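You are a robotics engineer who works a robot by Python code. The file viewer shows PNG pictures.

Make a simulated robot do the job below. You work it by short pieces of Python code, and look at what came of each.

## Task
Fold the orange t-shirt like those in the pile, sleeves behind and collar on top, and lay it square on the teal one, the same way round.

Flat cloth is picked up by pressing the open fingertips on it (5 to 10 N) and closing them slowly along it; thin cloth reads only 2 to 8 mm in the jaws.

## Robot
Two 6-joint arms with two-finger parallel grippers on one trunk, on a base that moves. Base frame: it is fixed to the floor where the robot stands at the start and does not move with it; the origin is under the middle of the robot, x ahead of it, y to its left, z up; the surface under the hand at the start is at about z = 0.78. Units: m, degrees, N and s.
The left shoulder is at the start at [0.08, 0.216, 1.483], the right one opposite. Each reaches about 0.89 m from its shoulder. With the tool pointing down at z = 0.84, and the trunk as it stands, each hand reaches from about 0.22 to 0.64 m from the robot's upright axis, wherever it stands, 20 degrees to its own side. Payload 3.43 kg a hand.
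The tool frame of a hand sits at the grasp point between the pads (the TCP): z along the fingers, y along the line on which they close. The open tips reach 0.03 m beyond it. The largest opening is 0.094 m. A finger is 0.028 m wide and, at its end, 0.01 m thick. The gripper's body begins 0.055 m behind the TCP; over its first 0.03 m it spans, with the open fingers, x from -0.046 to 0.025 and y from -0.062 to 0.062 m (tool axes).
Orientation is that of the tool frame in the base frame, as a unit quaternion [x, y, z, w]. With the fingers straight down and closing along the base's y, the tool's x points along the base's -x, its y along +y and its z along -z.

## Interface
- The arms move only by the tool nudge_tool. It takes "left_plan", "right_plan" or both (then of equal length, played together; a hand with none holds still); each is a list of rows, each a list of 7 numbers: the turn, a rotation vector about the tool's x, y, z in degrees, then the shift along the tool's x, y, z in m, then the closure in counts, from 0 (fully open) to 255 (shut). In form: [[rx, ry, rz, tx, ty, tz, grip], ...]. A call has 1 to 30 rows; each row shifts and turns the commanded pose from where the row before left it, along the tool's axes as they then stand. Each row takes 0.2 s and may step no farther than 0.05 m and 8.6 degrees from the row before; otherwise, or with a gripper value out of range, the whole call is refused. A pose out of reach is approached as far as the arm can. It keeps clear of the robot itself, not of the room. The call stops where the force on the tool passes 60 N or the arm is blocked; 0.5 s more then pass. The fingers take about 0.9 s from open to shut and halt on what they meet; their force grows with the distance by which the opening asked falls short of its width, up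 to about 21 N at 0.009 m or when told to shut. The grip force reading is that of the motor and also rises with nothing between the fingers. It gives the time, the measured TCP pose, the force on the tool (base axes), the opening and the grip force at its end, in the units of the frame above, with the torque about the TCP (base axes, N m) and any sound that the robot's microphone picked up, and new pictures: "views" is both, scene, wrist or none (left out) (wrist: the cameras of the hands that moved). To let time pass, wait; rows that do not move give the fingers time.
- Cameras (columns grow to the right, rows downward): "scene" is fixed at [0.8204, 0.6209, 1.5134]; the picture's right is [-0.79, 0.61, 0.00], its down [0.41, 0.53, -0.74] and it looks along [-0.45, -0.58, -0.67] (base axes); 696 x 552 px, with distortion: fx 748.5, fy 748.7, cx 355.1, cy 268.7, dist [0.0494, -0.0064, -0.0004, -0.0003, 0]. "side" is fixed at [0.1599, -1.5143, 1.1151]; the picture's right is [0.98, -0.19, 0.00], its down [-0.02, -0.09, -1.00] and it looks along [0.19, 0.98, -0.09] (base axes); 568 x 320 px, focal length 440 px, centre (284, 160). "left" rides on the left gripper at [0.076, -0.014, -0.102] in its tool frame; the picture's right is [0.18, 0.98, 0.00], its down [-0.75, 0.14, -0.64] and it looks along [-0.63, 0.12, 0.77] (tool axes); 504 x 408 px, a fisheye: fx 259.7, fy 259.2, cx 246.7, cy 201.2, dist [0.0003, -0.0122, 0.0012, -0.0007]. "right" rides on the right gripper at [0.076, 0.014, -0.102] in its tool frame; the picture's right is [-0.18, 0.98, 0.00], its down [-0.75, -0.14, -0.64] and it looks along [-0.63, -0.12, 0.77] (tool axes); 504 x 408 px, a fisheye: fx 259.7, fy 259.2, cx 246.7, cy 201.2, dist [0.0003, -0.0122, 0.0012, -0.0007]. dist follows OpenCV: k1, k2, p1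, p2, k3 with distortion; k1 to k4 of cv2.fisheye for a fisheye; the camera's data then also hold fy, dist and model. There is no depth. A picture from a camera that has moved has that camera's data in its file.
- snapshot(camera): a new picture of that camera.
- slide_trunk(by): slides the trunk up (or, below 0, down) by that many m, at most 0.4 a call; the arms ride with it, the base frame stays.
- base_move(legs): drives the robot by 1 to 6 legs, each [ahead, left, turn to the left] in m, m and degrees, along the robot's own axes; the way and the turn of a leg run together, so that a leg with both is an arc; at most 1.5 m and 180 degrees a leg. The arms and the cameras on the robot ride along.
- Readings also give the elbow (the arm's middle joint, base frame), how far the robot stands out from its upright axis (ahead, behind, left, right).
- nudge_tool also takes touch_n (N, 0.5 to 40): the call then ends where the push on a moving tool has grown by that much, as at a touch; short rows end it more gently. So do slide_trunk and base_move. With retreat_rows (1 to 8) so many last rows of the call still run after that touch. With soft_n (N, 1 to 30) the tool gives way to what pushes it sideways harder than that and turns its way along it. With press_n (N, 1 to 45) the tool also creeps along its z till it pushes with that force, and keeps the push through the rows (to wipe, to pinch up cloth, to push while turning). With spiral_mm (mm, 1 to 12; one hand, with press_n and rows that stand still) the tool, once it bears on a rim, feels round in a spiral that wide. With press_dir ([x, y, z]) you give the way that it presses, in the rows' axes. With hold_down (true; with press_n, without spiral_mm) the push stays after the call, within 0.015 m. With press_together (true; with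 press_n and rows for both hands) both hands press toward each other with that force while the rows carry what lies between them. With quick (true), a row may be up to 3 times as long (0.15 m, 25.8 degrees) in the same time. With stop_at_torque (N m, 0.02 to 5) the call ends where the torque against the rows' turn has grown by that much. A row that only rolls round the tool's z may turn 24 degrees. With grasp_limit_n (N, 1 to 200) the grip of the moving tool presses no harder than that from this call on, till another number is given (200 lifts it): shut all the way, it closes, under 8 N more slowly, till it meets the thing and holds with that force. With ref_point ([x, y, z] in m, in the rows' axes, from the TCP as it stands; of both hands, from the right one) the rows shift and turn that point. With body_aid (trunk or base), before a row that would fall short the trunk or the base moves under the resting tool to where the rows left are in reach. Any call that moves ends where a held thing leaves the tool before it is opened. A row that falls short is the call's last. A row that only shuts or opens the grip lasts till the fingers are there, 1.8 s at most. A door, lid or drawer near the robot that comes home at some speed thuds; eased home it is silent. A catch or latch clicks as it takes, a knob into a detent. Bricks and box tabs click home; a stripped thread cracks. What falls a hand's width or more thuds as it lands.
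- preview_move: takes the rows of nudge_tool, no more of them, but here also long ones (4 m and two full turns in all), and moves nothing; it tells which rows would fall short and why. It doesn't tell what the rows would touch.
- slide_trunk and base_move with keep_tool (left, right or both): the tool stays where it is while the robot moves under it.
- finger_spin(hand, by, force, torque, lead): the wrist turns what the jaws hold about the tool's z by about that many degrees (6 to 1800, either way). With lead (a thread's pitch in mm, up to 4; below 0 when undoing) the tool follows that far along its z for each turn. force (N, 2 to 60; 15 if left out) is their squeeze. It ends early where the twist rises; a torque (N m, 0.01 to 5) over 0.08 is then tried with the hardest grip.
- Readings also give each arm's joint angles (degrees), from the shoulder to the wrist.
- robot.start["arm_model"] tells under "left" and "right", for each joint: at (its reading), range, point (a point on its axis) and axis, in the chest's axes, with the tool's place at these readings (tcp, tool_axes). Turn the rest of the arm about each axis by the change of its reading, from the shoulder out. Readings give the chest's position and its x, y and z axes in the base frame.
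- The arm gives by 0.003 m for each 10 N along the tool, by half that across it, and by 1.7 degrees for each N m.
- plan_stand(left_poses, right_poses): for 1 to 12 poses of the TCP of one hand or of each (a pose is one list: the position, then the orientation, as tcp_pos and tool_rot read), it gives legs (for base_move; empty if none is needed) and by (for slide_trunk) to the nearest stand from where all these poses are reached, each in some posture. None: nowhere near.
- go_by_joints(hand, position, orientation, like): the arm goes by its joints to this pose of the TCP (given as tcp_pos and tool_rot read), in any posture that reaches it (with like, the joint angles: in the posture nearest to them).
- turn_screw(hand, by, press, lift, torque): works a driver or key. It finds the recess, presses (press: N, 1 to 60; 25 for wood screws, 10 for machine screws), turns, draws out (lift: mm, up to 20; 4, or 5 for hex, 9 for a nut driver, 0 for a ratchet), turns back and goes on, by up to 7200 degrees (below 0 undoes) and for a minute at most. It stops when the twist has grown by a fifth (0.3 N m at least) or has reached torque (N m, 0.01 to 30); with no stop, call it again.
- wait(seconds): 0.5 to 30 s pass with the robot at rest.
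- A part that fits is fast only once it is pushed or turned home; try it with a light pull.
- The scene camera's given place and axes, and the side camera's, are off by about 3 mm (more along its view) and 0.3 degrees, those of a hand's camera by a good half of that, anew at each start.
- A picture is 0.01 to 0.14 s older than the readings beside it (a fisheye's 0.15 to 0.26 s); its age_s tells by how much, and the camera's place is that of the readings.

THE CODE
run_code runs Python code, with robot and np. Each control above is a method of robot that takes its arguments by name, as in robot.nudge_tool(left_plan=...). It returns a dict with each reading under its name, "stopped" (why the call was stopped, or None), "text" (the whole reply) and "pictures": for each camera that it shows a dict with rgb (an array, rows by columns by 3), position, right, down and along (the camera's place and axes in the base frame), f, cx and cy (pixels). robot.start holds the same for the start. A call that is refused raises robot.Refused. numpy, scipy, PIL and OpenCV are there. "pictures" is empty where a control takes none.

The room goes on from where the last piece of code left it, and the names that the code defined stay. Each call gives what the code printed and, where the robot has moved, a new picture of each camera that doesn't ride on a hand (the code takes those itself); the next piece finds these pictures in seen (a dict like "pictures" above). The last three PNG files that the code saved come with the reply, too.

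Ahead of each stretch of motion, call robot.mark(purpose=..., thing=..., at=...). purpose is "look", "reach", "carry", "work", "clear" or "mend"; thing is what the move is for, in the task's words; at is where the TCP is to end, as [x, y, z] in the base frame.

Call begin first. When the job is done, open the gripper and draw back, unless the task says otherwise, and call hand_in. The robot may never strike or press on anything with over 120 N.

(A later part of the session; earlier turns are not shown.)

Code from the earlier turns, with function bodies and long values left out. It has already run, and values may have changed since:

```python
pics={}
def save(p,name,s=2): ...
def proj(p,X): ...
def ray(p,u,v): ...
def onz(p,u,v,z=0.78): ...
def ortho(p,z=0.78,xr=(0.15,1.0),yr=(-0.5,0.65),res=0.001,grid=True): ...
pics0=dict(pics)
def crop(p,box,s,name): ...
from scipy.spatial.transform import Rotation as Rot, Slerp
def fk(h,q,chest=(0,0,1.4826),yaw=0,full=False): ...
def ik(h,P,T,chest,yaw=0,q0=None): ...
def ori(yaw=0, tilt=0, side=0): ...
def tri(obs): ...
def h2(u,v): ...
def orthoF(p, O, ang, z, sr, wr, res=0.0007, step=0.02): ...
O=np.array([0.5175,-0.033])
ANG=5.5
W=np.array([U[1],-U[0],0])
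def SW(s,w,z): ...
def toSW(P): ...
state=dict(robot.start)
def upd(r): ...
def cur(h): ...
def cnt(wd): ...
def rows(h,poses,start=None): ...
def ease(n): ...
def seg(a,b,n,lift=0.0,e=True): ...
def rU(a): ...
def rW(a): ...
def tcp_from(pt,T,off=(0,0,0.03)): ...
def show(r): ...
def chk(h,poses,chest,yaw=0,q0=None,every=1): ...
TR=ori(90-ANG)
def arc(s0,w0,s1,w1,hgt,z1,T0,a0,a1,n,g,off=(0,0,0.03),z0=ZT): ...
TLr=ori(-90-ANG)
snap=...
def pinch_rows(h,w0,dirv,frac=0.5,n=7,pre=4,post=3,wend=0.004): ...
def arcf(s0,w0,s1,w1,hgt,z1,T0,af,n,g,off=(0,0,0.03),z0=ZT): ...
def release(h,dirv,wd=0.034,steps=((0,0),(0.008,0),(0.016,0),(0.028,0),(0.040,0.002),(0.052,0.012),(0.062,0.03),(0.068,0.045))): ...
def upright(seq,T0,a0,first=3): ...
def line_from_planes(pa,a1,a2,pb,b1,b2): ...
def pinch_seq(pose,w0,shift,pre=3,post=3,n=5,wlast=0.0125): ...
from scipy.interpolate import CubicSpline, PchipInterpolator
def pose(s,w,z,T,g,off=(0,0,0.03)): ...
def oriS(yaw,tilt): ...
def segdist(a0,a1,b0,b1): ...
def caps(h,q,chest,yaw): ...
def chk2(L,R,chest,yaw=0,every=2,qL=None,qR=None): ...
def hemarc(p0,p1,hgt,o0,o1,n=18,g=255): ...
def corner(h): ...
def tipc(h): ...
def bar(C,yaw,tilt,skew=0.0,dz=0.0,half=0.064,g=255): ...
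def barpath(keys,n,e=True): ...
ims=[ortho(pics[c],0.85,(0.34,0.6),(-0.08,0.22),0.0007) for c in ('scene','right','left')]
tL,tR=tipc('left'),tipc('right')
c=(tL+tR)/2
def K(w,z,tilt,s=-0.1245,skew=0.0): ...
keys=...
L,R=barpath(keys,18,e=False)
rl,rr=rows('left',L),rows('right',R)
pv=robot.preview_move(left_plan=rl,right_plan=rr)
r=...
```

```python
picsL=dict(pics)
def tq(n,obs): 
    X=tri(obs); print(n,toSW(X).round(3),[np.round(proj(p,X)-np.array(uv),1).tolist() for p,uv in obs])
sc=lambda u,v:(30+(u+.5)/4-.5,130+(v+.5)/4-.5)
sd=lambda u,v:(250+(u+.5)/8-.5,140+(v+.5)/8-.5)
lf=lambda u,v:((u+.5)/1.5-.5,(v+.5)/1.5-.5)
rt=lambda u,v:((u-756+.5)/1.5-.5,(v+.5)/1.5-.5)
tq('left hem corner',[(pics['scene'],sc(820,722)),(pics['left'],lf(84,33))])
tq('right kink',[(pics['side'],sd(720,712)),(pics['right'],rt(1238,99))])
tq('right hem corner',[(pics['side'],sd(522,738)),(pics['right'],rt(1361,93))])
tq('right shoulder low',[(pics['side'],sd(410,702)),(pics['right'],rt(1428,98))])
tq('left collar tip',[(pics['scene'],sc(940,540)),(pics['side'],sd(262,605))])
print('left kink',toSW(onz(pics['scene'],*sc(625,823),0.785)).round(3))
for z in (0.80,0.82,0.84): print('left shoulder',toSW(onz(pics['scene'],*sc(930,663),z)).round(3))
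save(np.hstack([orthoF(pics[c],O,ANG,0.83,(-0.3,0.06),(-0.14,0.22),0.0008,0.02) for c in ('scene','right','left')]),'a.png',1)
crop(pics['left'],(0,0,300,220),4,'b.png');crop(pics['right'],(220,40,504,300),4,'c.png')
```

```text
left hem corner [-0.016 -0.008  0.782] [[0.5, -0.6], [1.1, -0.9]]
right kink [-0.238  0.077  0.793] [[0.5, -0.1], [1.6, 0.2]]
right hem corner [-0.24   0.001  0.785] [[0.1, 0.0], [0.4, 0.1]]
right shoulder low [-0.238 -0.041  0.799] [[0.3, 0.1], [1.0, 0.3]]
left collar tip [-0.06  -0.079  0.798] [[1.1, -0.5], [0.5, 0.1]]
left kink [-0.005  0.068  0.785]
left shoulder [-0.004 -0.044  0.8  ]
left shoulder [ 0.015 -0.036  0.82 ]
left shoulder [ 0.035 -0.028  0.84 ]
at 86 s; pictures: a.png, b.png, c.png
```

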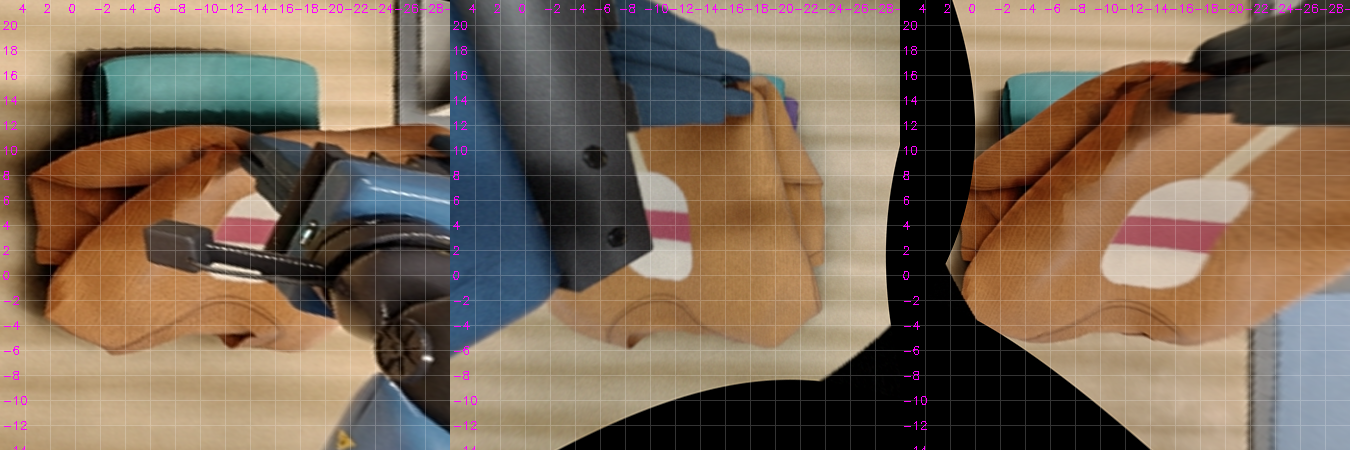

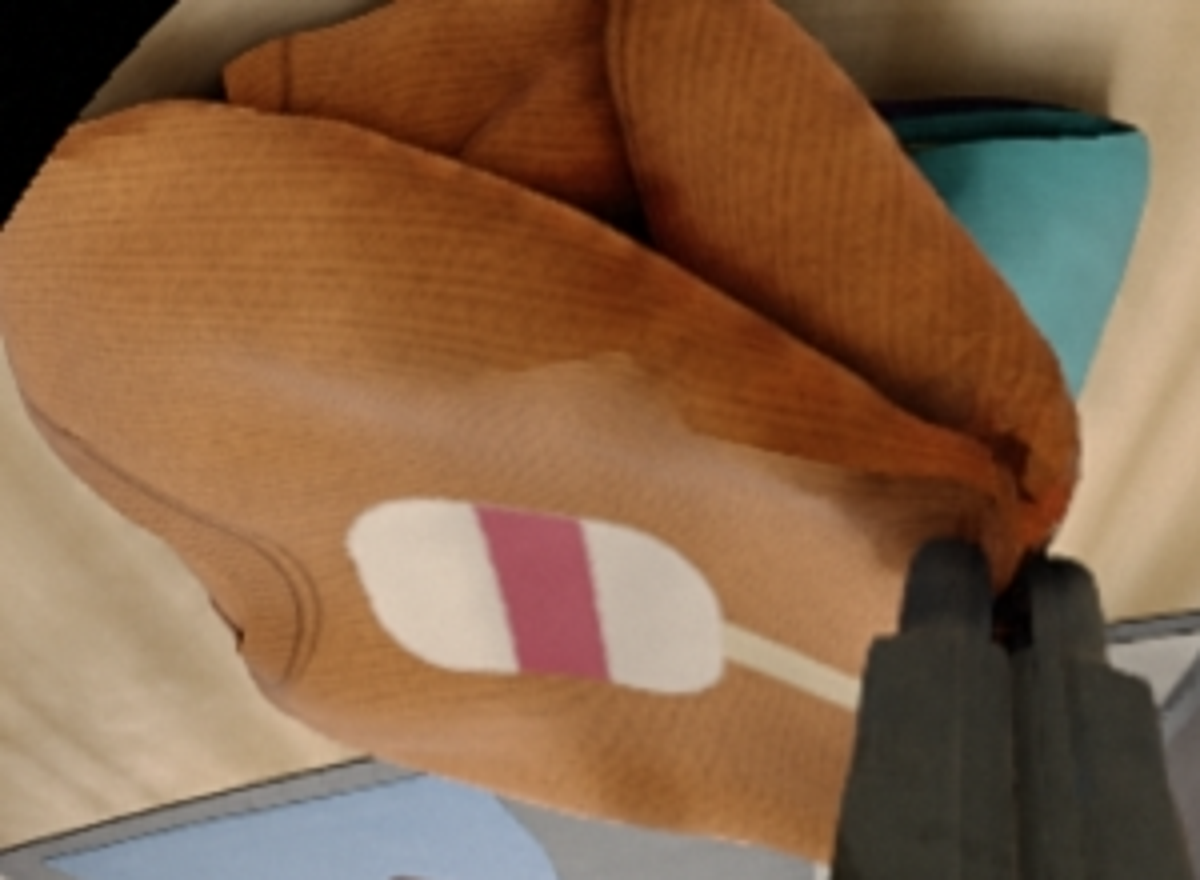

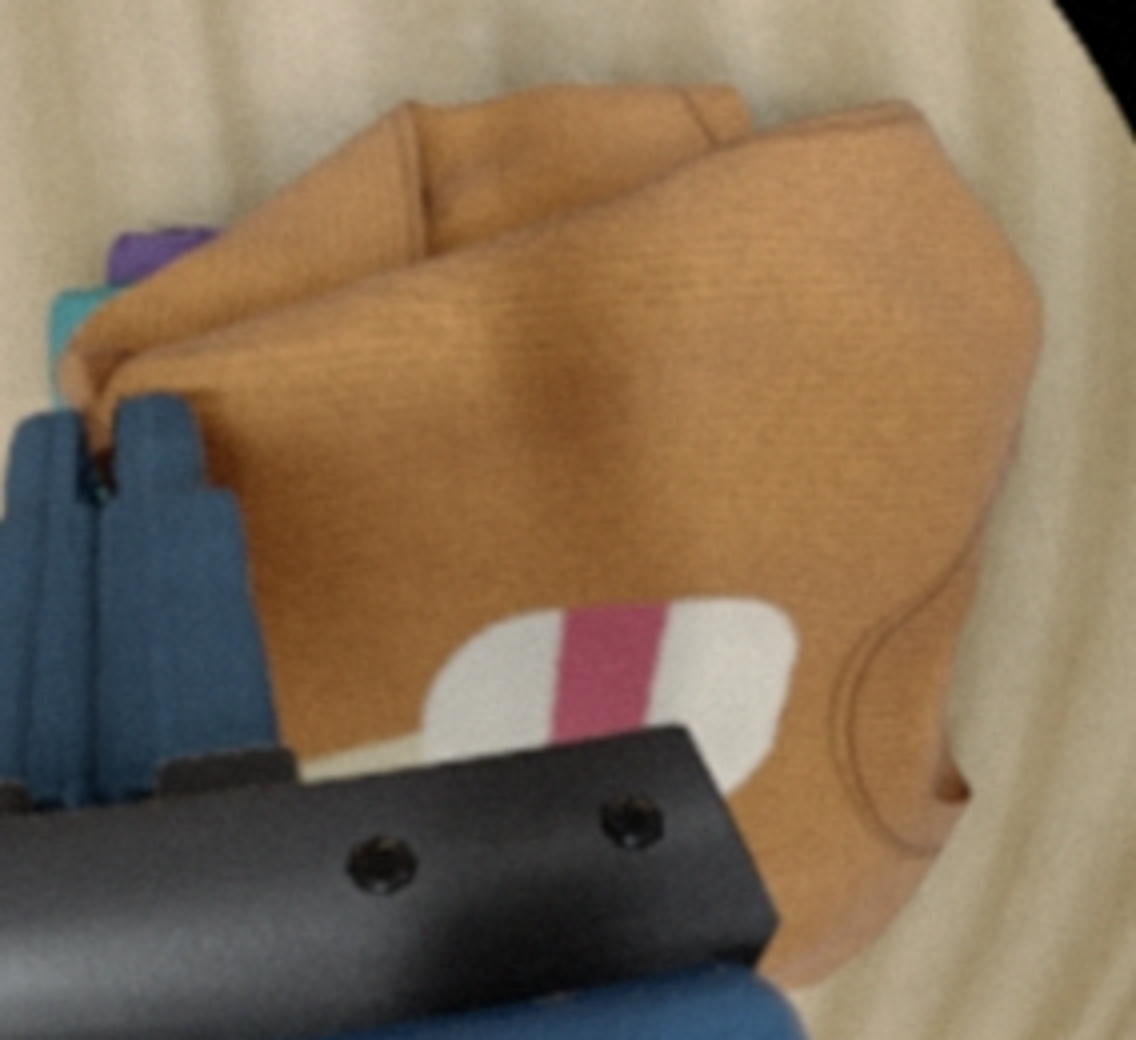

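```python
print('floor behind',[onz(pics['scene'],u,v,0).round(2) for u,v in ((600,25),(690,95),(240,12))])
tL,tR=tipc('left'),tipc('right'); c=(tL+tR)/2
keys=[K(c[1],c[2],20,c[0]),K(0.075,0.962,27),K(0.045,1.015,34),K(0.04,1.066,40)]
L,R=barpath(keys,11)
chk2(L,R,state['chest position'],-0.4,every=3,qR=np.array(state['right_joint angles']),qL=np.array(state['left_joint angles']))
rl,rr=rows('left',L),rows('right',R)
pv=robot.preview_move(left_plan=rl,right_plan=rr); print(pv['text'])
if pv['text'].startswith('every'):
    robot.mark(purpose='mend',thing='orange t-shirt, spread too wide: back to the table',at=L[-1][0].round(3).tolist())
    r=robot.nudge_tool(left_plan=rl,right_plan=rr,views='none'); show(r)
    snap('scene','side')
    crop(pics['scene'],(20,50,300,370),3,'b.png');crop(pics['side'],(250,120,390,240),7,'c.png')
```

```text
floor behind [array([-2.11, -1.31,  0.  ]), array([-1.87, -0.68,  0.  ]), array([-0.88, -2.46,  0.  ])]
0 L [ -9  24  86  29 -87 -88] 0 R [-20  24  89 -22 -99 -68] 0 gap 0.048 box box
3 L [ -9  18 102  28 -91 -86] 0 R [ -23   20  103  -26 -104  -69] 0 gap 0.048 box box
6 L [-10  14 117  28 -94 -84] 0 R [ -27   16  117  -31 -108  -70] 0 gap 0.048 box box
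9 L [-10  14 123  27 -95 -83] 0 R [ -29   17  122  -35 -109  -72] 0 gap 0.048 box box
10 L [-10  15 124  27 -96 -83] 0 R [ -29   18  123  -36 -110  -73] 0 gap 0.048 box box
every row is in reach
stopped: None t 88.6 chest [-0.0081, -0.1176, 1.3511]
left tcp [ 0.5377 -0.0813  1.0866] tipSW [-0.0611  0.0414  1.0666] F [-2.5, -3.1, -2.7] w 0.0035 gf 20.3 q [-9.9, 14.8, 0.0, 123.6, 26.9, -96.0, -82.9]
right tcp [ 0.5215 -0.2151  1.0879] tipSW [-0.1881  0.0401  1.0655] F [1.1, 1.4, -3.6] w 0.004 gf 19.6 q [-29.2, 17.9, 0.0, 123.0, -35.8, -109.9, -72.4]
at 90 s; pictures: scene, side, b.png, c.png
```

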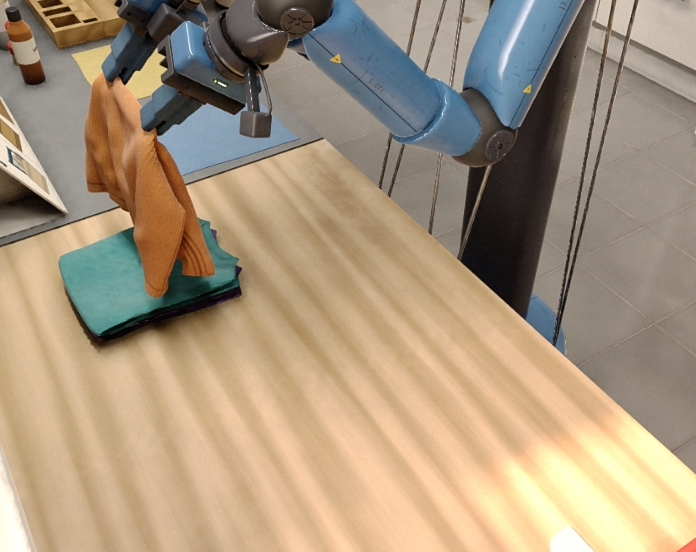

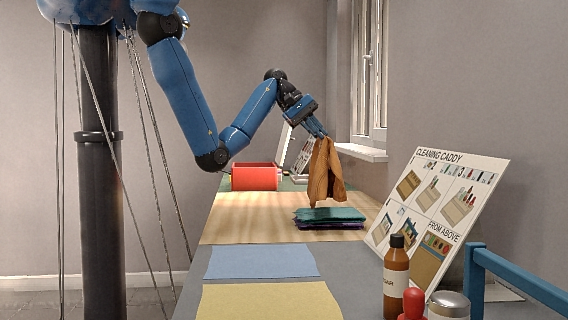

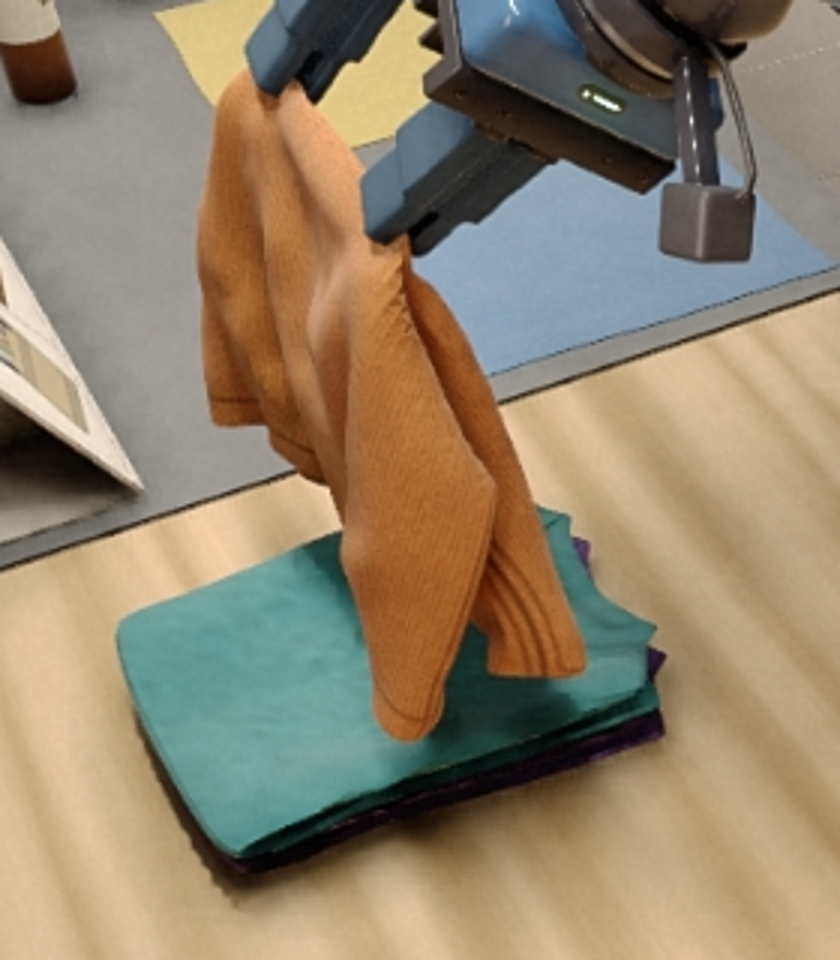

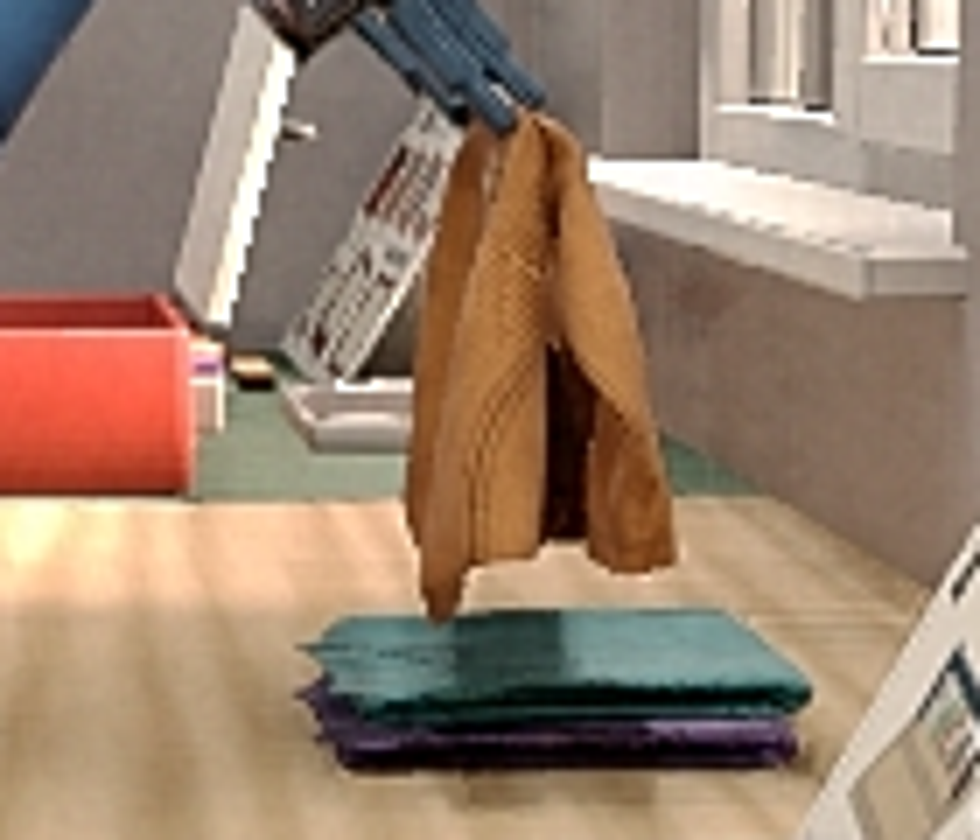

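```python
SC=0.20
robot.mark(purpose='mend',thing='orange t-shirt: lay it front down on the table',at=SW(SC,-0.13,0.84).round(3).tolist())
r=robot.base_move(legs=[[-0.035,0.285,0]]); show(r); print(r['robot x, y, heading'])
tL,tR=tipc('left'),tipc('right'); c=(tL+tR)/2; hd=state['robot x, y, heading'][2]
L1,R1=barpath([K(c[1],c[2],40,c[0]),K(0.06,1.055,38,(c[0]+SC)/2+0.005),K(0.145,1.018,35,SC)],9)
L2,R2=barpath([K(0.145,1.018,35,SC),K(0.095,0.999,33,SC),K(0.025,0.968,31,SC),K(-0.045,0.922,28,SC),K(-0.100,0.868,24,SC),K(-0.130,0.812,20,SC)],16)
L,R=L1+L2,R1+R2
chk2(L,R,state['chest position'],hd,every=4,qR=np.array(state['right_joint angles']),qL=np.array(state['left_joint angles']))
rl,rr=rows('left',L),rows('right',R)
pv=robot.preview_move(left_plan=rl,right_plan=rr); print(pv['text'])
if pv['text'].startswith('every'):
    r=robot.nudge_tool(left_plan=rl,right_plan=rr,views='none'); show(r)
    snap('left','right','scene','side')
    save(np.hstack([pics['left']['rgb'],pics['right']['rgb']]),'a.png',1.5)
    save(orthoF(pics['scene'],O,ANG,0.79,(0.0,0.42),(-0.36,0.16),0.0006,0.02),'b.png',1);crop(pics['side'],(220,140,360,240),7,'c.png')
```

```text
stopped: None t 93.1 chest [-0.0414, 0.1662, 1.3511]
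left tcp [0.5041 0.2022 1.0868] tipSW [ 0.2179 -0.0192  1.0668] F [-2.1, -2.7, -3.1] w 0.0035 gf 20.4 q [-10.0, 14.8, 0.0, 123.7, 26.9, -96.0, -82.8]
right tcp [0.4884 0.0687 1.0876] tipSW [ 0.0912 -0.0201  1.0652] F [1.2, 1.6, -2.7] w 0.004 gf 19.8 q [-29.1, 17.9, 0.0, 123.0, -35.8, -109.9, -72.3]
[-0.0445, 0.1665, -0.2]
0 L [ -9  16 121  28 -95 -84] 0 R [ -28   19  121  -35 -109  -72] 0 gap 0.048 box box
4 L [ -5  26 103  30 -91 -89] 0 R [ -25   29  101  -31 -102  -69] 0 gap 0.048 box box
8 L [ -4  36  80  31 -83 -96] 0 R [-22  38  79 -28 -92 -65] 0 gap 0.048 box box
12 L [ -4  28  90  31 -87 -93] 0 R [-24  32  88 -28 -97 -65] 0 gap 0.048 box box
16 L [ -3  12 107  31 -90 -92] 0 R [ -31   17  103  -29 -102  -61] 0 gap 0.048 box box
20 L [ -3  -3 111  31 -87 -95] 0 R [ -37    6  106  -27 -102  -53] 0 gap 0.048 box box
24 L [ -3  -6 106  31 -82 -97] 0 R [-38   2 100 -24 -98 -48] 0 gap 0.048 box box
every row is in reach
stopped: None t 100.2 chest [-0.0415, 0.1657, 1.3511]
left tcp [0.4058 0.2577 0.8371] tipSW [ 0.2636 -0.1301  0.8128] F [-0.8, -1.9, 1.6] w 0.0033 gf 19.7 q [-2.2, -6.5, 0.0, 106.1, 31.5, -82.2, -97.5]
right tcp [0.3913 0.1224 0.8383] tipSW [ 0.1354 -0.1305  0.8109] F [1.7, 0.7, -1.2] w 0.004 gf 19.4 q [-38.5, 2.5, 0.0, 100.4, -24.0, -97.5, -48.0]
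at 100 s; pictures: scene, side, a.png, b.png, c.png
```

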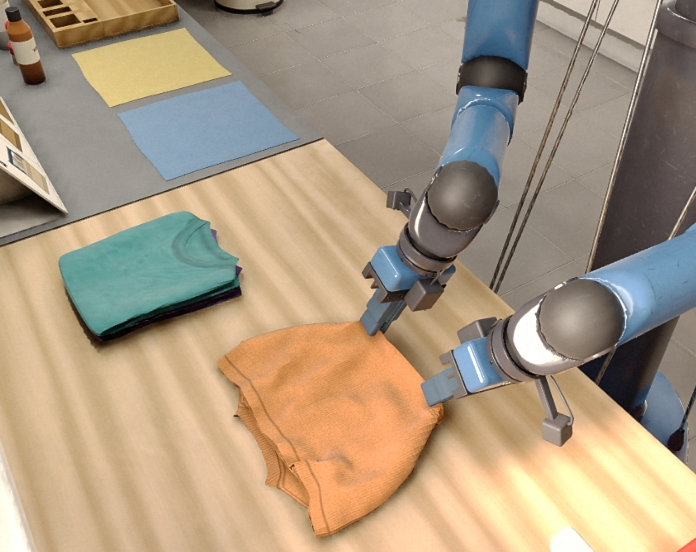

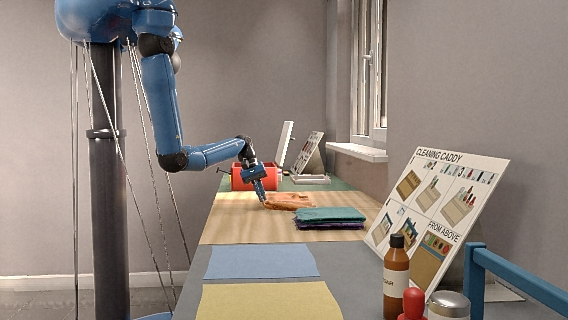

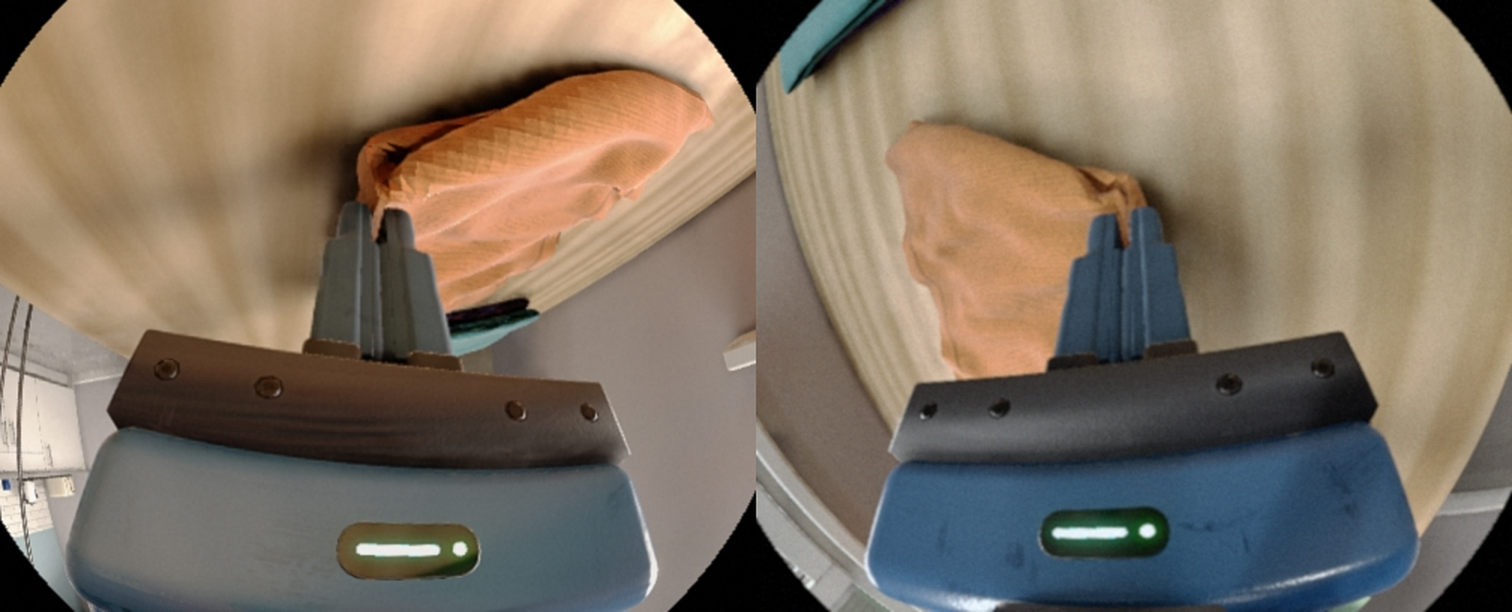

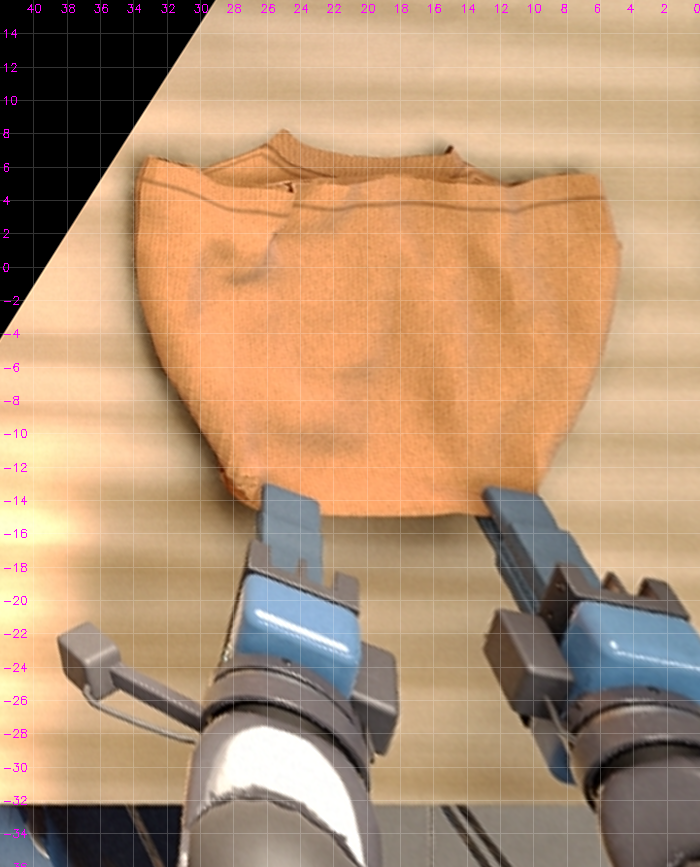

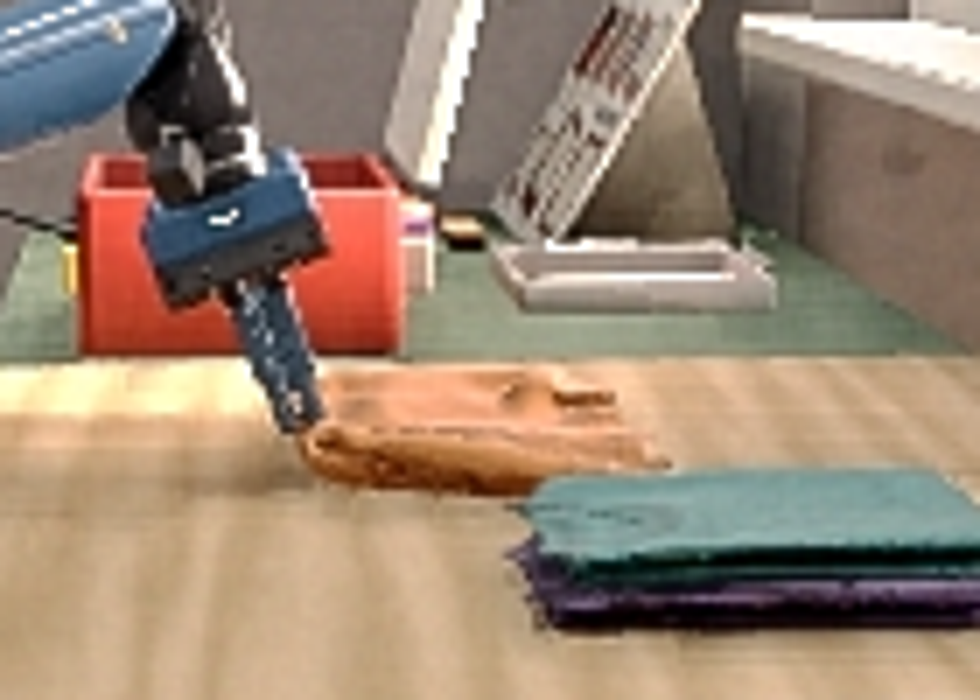

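```python
g=cnt(0.031)
def spl(h,keys,n,g,T1,t0=0.25,e=False):
    # tips through key points (s,w,z); the hand turns to T1 after the share t0
    P,T=cur(h);keys=np.array([tipc(h)]+list(keys),float)
    f=PchipInterpolator(np.linspace(0,1,len(keys)),keys);sl=Slerp([0,1],Rot.from_matrix([T,T1]));out=[]
    for x in (ease(n) if e else np.arange(1,n+1)/n):
        u=np.clip((x-t0)/(1-t0),0,1);out.append(pose(*f(x),sl(u).as_matrix(),g))
    return out
robot.mark(purpose='clear',thing='crease of the orange t-shirt',at=SW(0.264,-0.13,0.87).round(3).tolist())
L=[(*cur('left'),g)]+spl('left',[(0.264,-0.132,0.835)],2,g,cur('left')[1]);R=[(*cur('right'),g)]+spl('right',[(0.135,-0.132,0.835)],2,g,cur('right')[1])
r=robot.nudge_tool(left_plan=rows('left',L),right_plan=rows('right',R),views='none'); show(r)
L=spl('left',[(0.272,-0.10,0.86),(0.30,-0.01,0.858),(0.314,0.043,0.83)],9,g,TLr,0,True);R=spl('right',[(0.127,-0.10,0.86),(0.10,-0.01,0.858),(0.086,0.038,0.83)],9,g,TR,0,True)
rl,rr=rows('left',L),rows('right',R)
pv=robot.preview_move(left_plan=rl,right_plan=rr); print(pv['text'])
if pv['text'].startswith('every'):
    robot.mark(purpose='reach',thing='hem of the orange t-shirt',at=L[-1][0].round(3).tolist())
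    r=robot.nudge_tool(left_plan=rl,right_plan=rr,views='none'); show(r)
    snap('left','right','scene','side')
    save(np.hstack([pics['left']['rgb'],pics['right']['rgb']]),'a.png',1.5)
    save(np.hstack([orthoF(pics['left'],O,ANG,0.795,(0.24,0.38),(-0.03,0.11),0.0003,0.01),orthoF(pics['right'],O,ANG,0.795,(0.02,0.16),(-0.03,0.11),0.0003,0.01)]),'b.png',1)
```

```text
stopped: None t 101.7 chest [-0.0416, 0.1656, 1.3511]
left tcp [0.4033 0.2585 0.8595] tipSW [ 0.2642 -0.1328  0.8351] F [-1.6, -1.5, -3.5] w 0.0315 gf 0.1 q [-2.3, -6.4, 0.0, 110.2, 30.9, -86.2, -95.1]
right tcp [0.3902 0.1226 0.863 ] tipSW [ 0.1355 -0.1317  0.8356] F [0.4, 0.7, -3.0] w 0.031 gf 0.0 q [-38.6, 2.9, 0.0, 104.3, -24.3, -101.6, -49.7]
every row is in reach
stopped: None t 104.1 chest [-0.0419, 0.1657, 1.3511]
left tcp [0.5911 0.2744 0.8608] tipSW [0.3131 0.044  0.8308] F [-1.1, -1.1, -1.2] w 0.0315 gf 0.0 q [-10.6, 35.6, 0.0, 58.8, -0.3, -94.2, -84.8]
right tcp [0.5638 0.0493 0.8596] tipSW [0.0862 0.0381 0.8296] F [0.9, -0.4, -0.9] w 0.031 gf 0.1 q [-11.2, 30.9, 0.0, 66.8, -0.2, -97.8, -73.8]
at 104 s; pictures: scene, side, a.png, b.png
```

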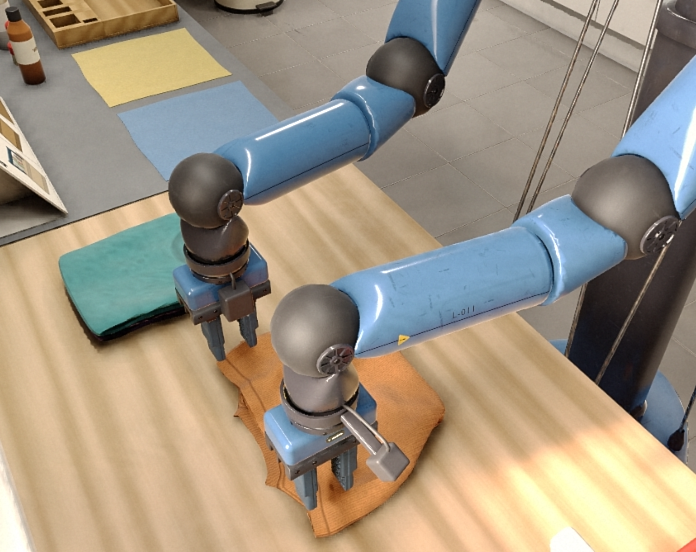

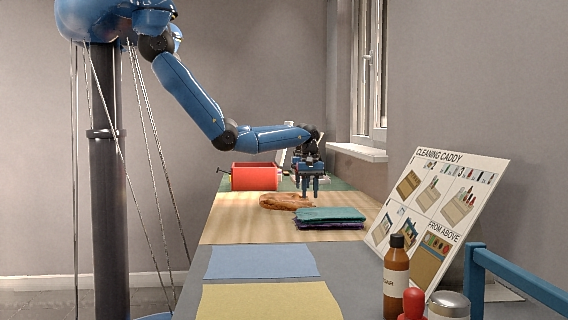

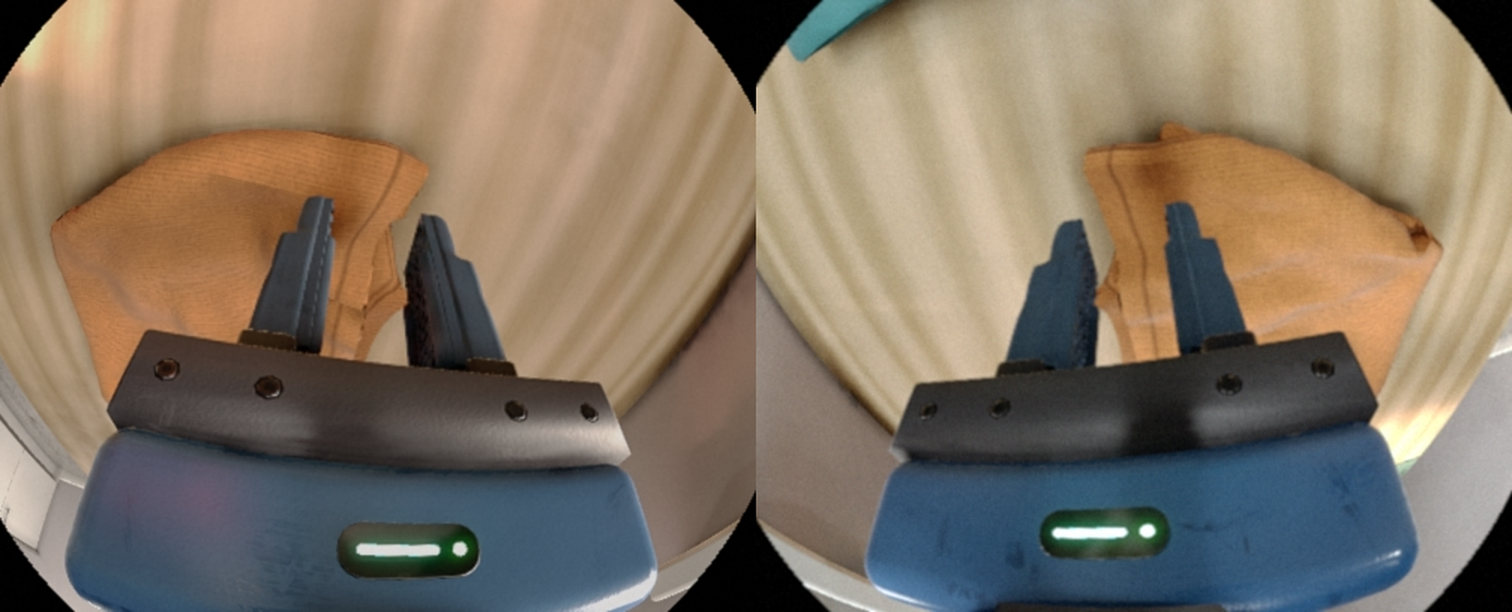

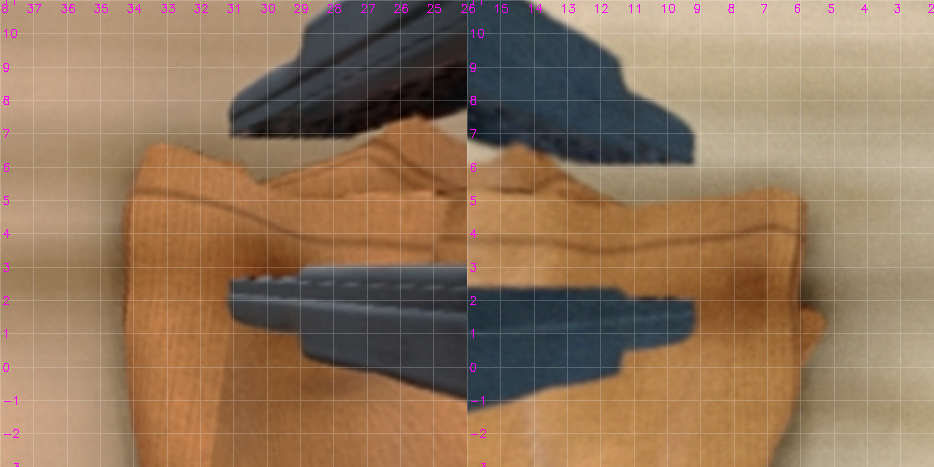

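```python
aL=pose(0.320,0.0415,0.788,TLr,g); aR=pose(0.080,0.031,0.788,TR,g)
robot.mark(purpose='reach',thing='hem of the orange t-shirt',at=aL[0].round(3).tolist())
r=robot.nudge_tool(left_plan=rows('left',seg((*cur('left'),g),aL,4)),right_plan=rows('right',seg((*cur('right'),g),aR,4)),views='none'); show(r)
L=pinch_seq((*cur('left'),0),0.031,-W*0.014,pre=4,n=5,wlast=0.014); R=pinch_seq((*cur('right'),0),0.031,-W*0.014,pre=4,n=5,wlast=0.014)
robot.mark(purpose='mend',thing='pinch the hem of the orange t-shirt to open it again',at=L[-1][0].round(3).tolist())
r=robot.nudge_tool(left_plan=rows('left',L),right_plan=rows('right',R),press_n=6,views='none'); show(r)
snap('left','right','scene')
save(np.hstack([pics['left']['rgb'],pics['right']['rgb']]),'a.png',1.5)
```

```text
stopped: None t 105.4 chest [-0.042, 0.1657, 1.3512]
left tcp [0.5891 0.2814 0.8192] tipSW [0.3197 0.0411 0.7892] F [-0.3, -0.3, 3.4] w 0.0315 gf 0.0 q [-9.7, 36.2, 0.0, 50.3, 0.2, -86.5, -85.1]
right tcp [0.556  0.0438 0.8189] tipSW [0.0802 0.031  0.7889] F [1.6, 0.7, 0.8] w 0.0308 gf 0.1 q [-10.7, 29.2, 0.0, 62.3, 0.1, -91.3, -74.3]
stopped: None t 108.2 chest [-0.0427, 0.1655, 1.3512]
left tcp [0.5764 0.2826 0.8166] tipSW [0.3197 0.0284 0.7866] F [2.3, 0.1, 7.0] w 0.007 gf 5.0 q [-9.8, 33.2, 0.0, 55.0, 0.3, -88.1, -85.0]
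right tcp [0.5428 0.0451 0.8161] tipSW [0.0803 0.0179 0.7861] F [3.7, -1.0, 7.4] w 0.0066 gf 4.9 q [-11.1, 26.7, 0.0, 65.8, 0.1, -92.2, -73.7]
at 108 s; pictures: scene, side, a.png
```

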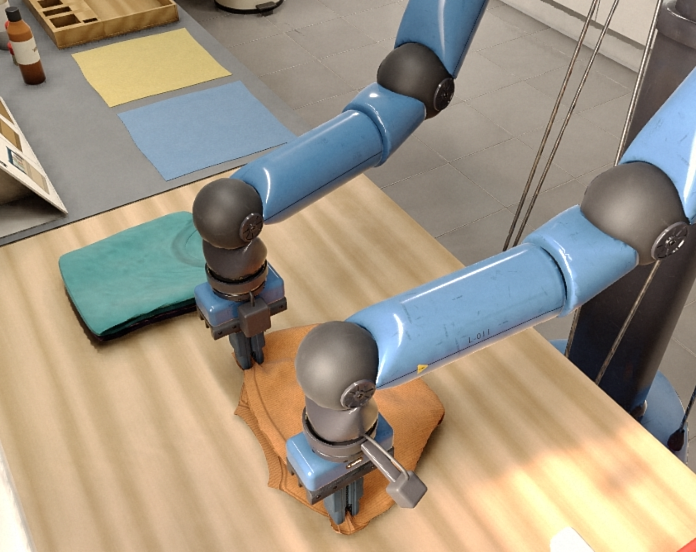

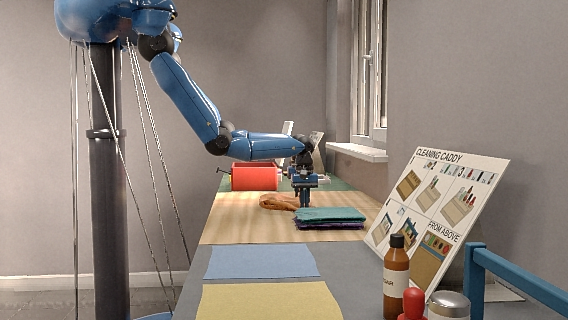

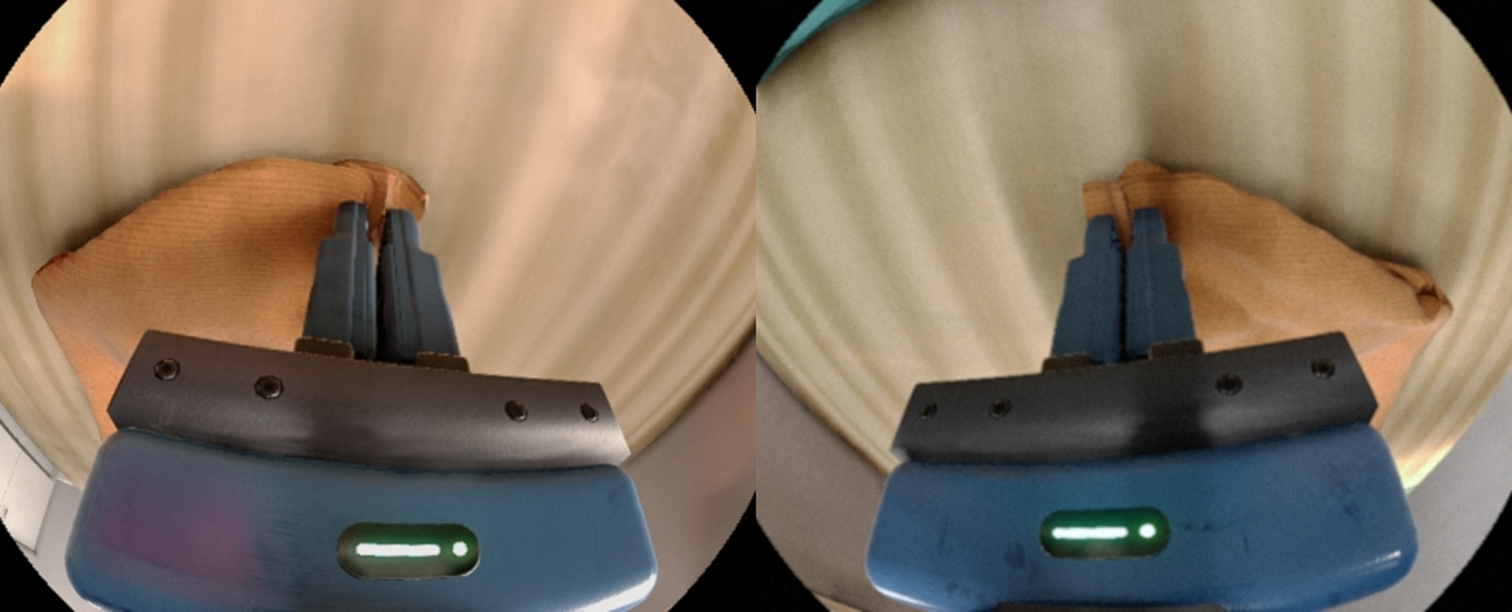

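```python
def spl2(h,keys,n,T0,g=255,e=True,a0=0):
    # tips through key points (s,w,z,lean ahead)
    keys=np.array([list(tipc(h))+[a0]]+list(keys),float);f=PchipInterpolator(np.linspace(0,1,len(keys)),keys)
    return [pose(*k[:3],rU(k[3])@T0,g) for k in f(ease(n) if e else np.arange(1,n+1)/n)]
L=[(*cur('left'),255)]+spl2('left',[(0.321,0.012,0.845,6),(0.323,-0.035,0.900,17),(0.324,-0.115,0.930,30)],10,TLr)
R=[(*cur('right'),255)]+spl2('right',[(0.079,0.004,0.845,6),(0.077,-0.040,0.899,17),(0.076,-0.115,0.926,30)],10,TR)
rl,rr=rows('left',L),rows('right',R)
pv=robot.preview_move(left_plan=rl,right_plan=rr); print(pv['text'])
if pv['text'].startswith('every'):
    robot.mark(purpose='mend',thing='open the hem half of the orange t-shirt again',at=L[-1][0].round(3).tolist())
    r=robot.nudge_tool(left_plan=rl,right_plan=rr,views='none'); show(r)
    snap('left','right','scene','side')
    save(np.hstack([pics['left']['rgb'],pics['right']['rgb']]),'a.png',1.5)
    crop(pics['scene'],(190,230,520,552),3,'b.png');crop(pics['side'],(220,140,360,240),7,'c.png')
```

```text
every row is in reach
stopped: None t 111.5 chest [-0.0415, 0.1656, 1.3511]
left tcp [0.4176 0.3022 0.9527] tipSW [ 0.3242 -0.1167  0.9267] F [-2.4, -1.9, -2.2] w 0.0055 gf 1.9 q [-13.7, -6.0, 0.0, 129.3, -4.6, -93.9, -83.0]
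right tcp [0.3951 0.0542 0.949 ] tipSW [ 0.0752 -0.1153  0.9229] F [1.4, 0.4, -2.3] w 0.0055 gf 2.5 q [-24.2, -6.8, 0.0, 129.5, -13.8, -95.9, -65.7]
at 112 s; pictures: scene, side, a.png, b.png, c.png
```

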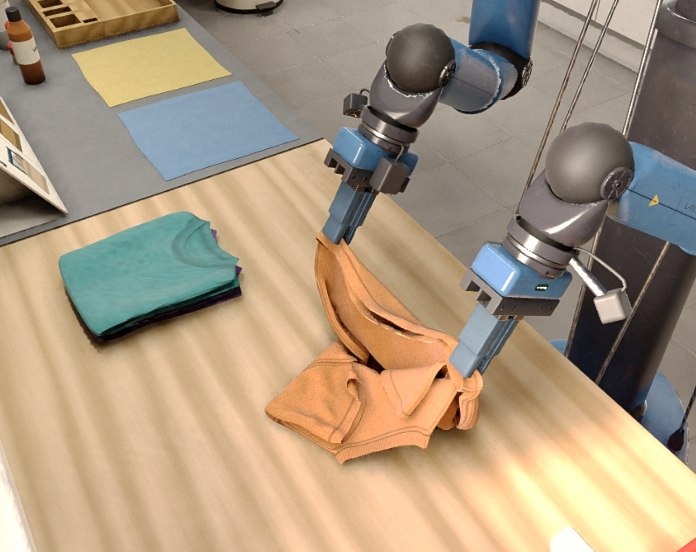

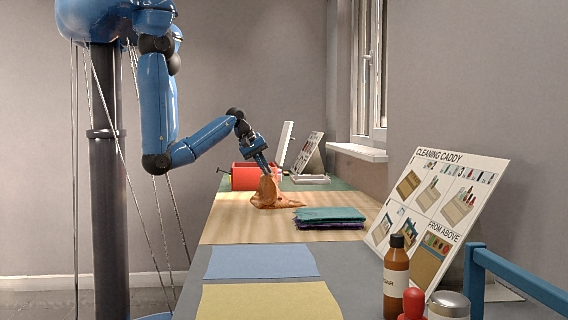

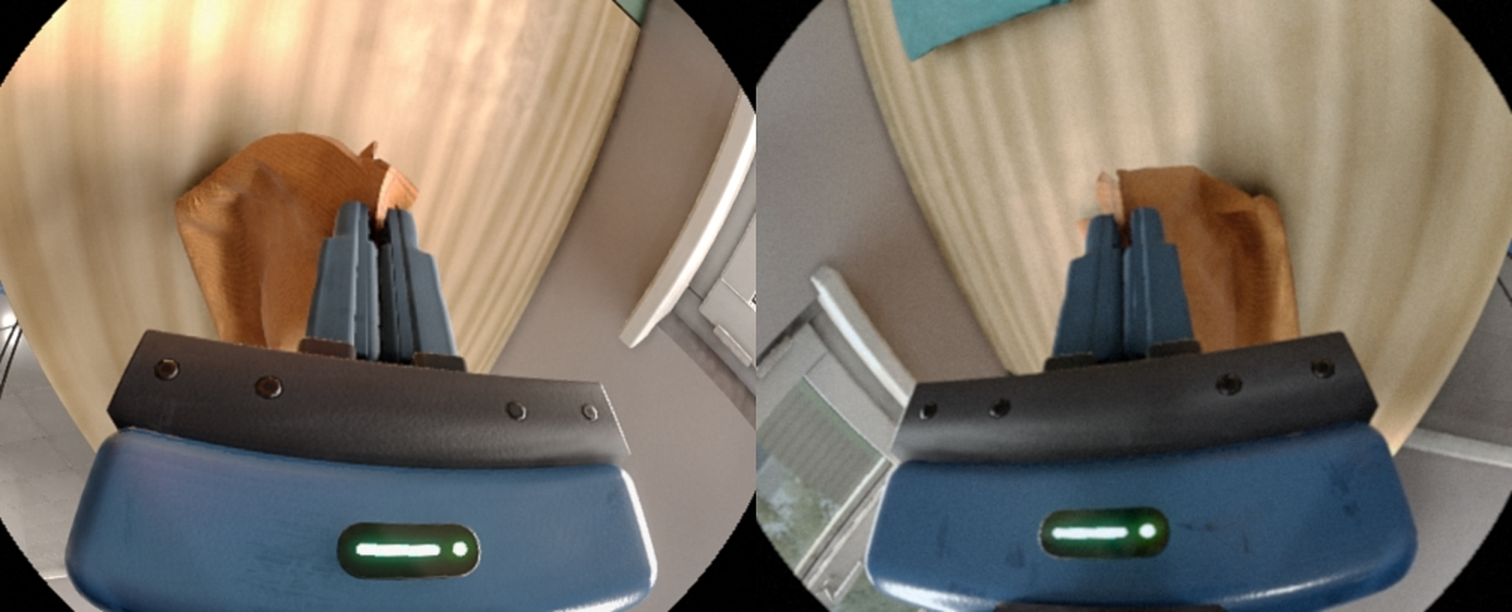

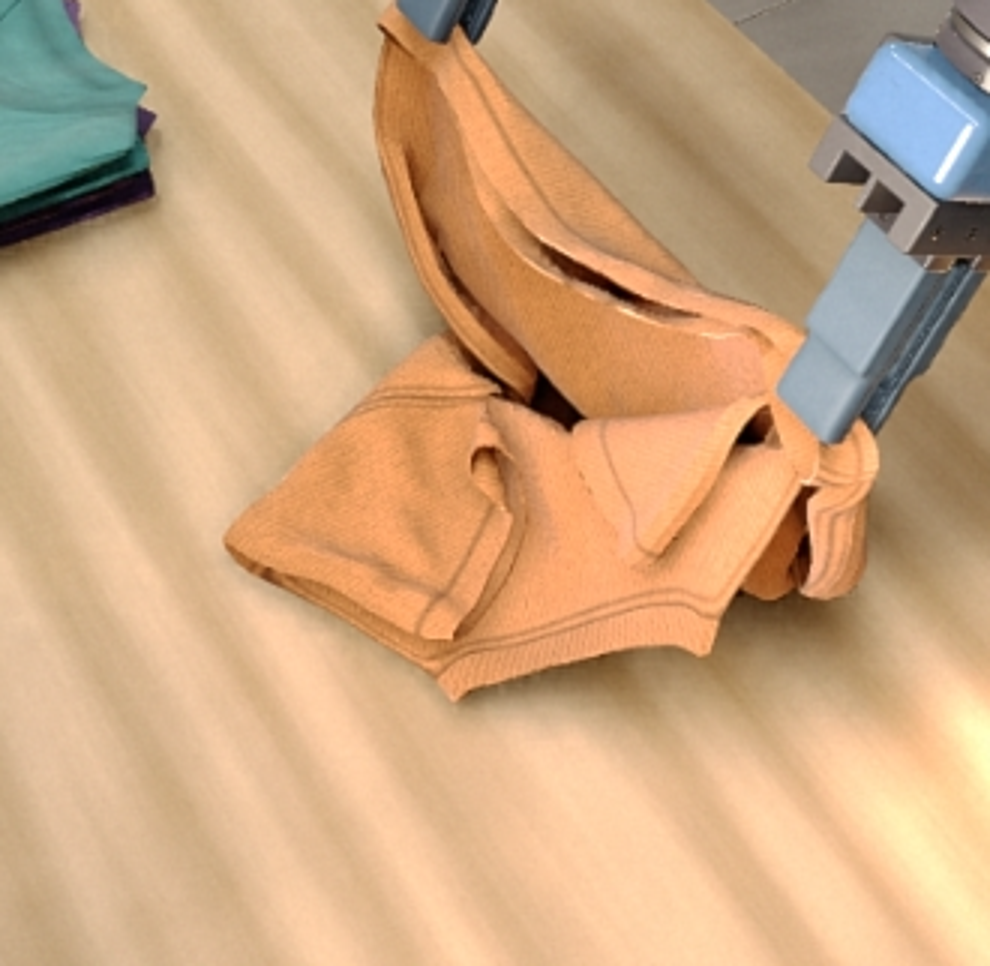

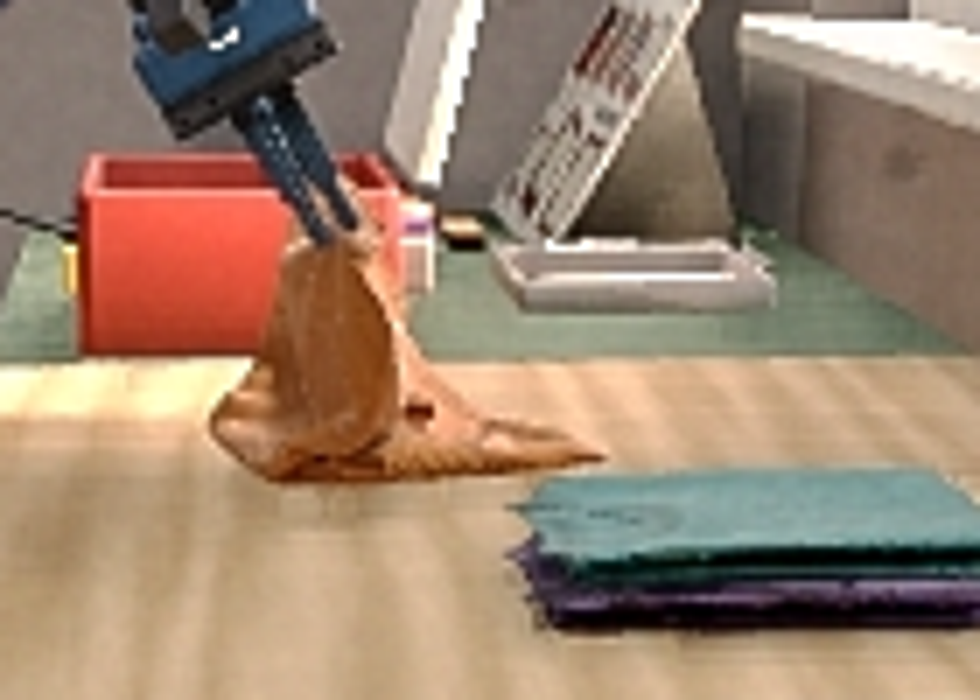

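```python
save(orthoF(pics['scene'],O,ANG,0.786,(0.0,0.42),(-0.25,0.14),0.0005,0.02),'b.png',1)
crop(pics['scene'],(370,320,510,460),8,'a.png');crop(pics['left'],(100,70,320,240),5,'c.png')
```

```text
at 112 s; pictures: b.png, a.png, c.png
```

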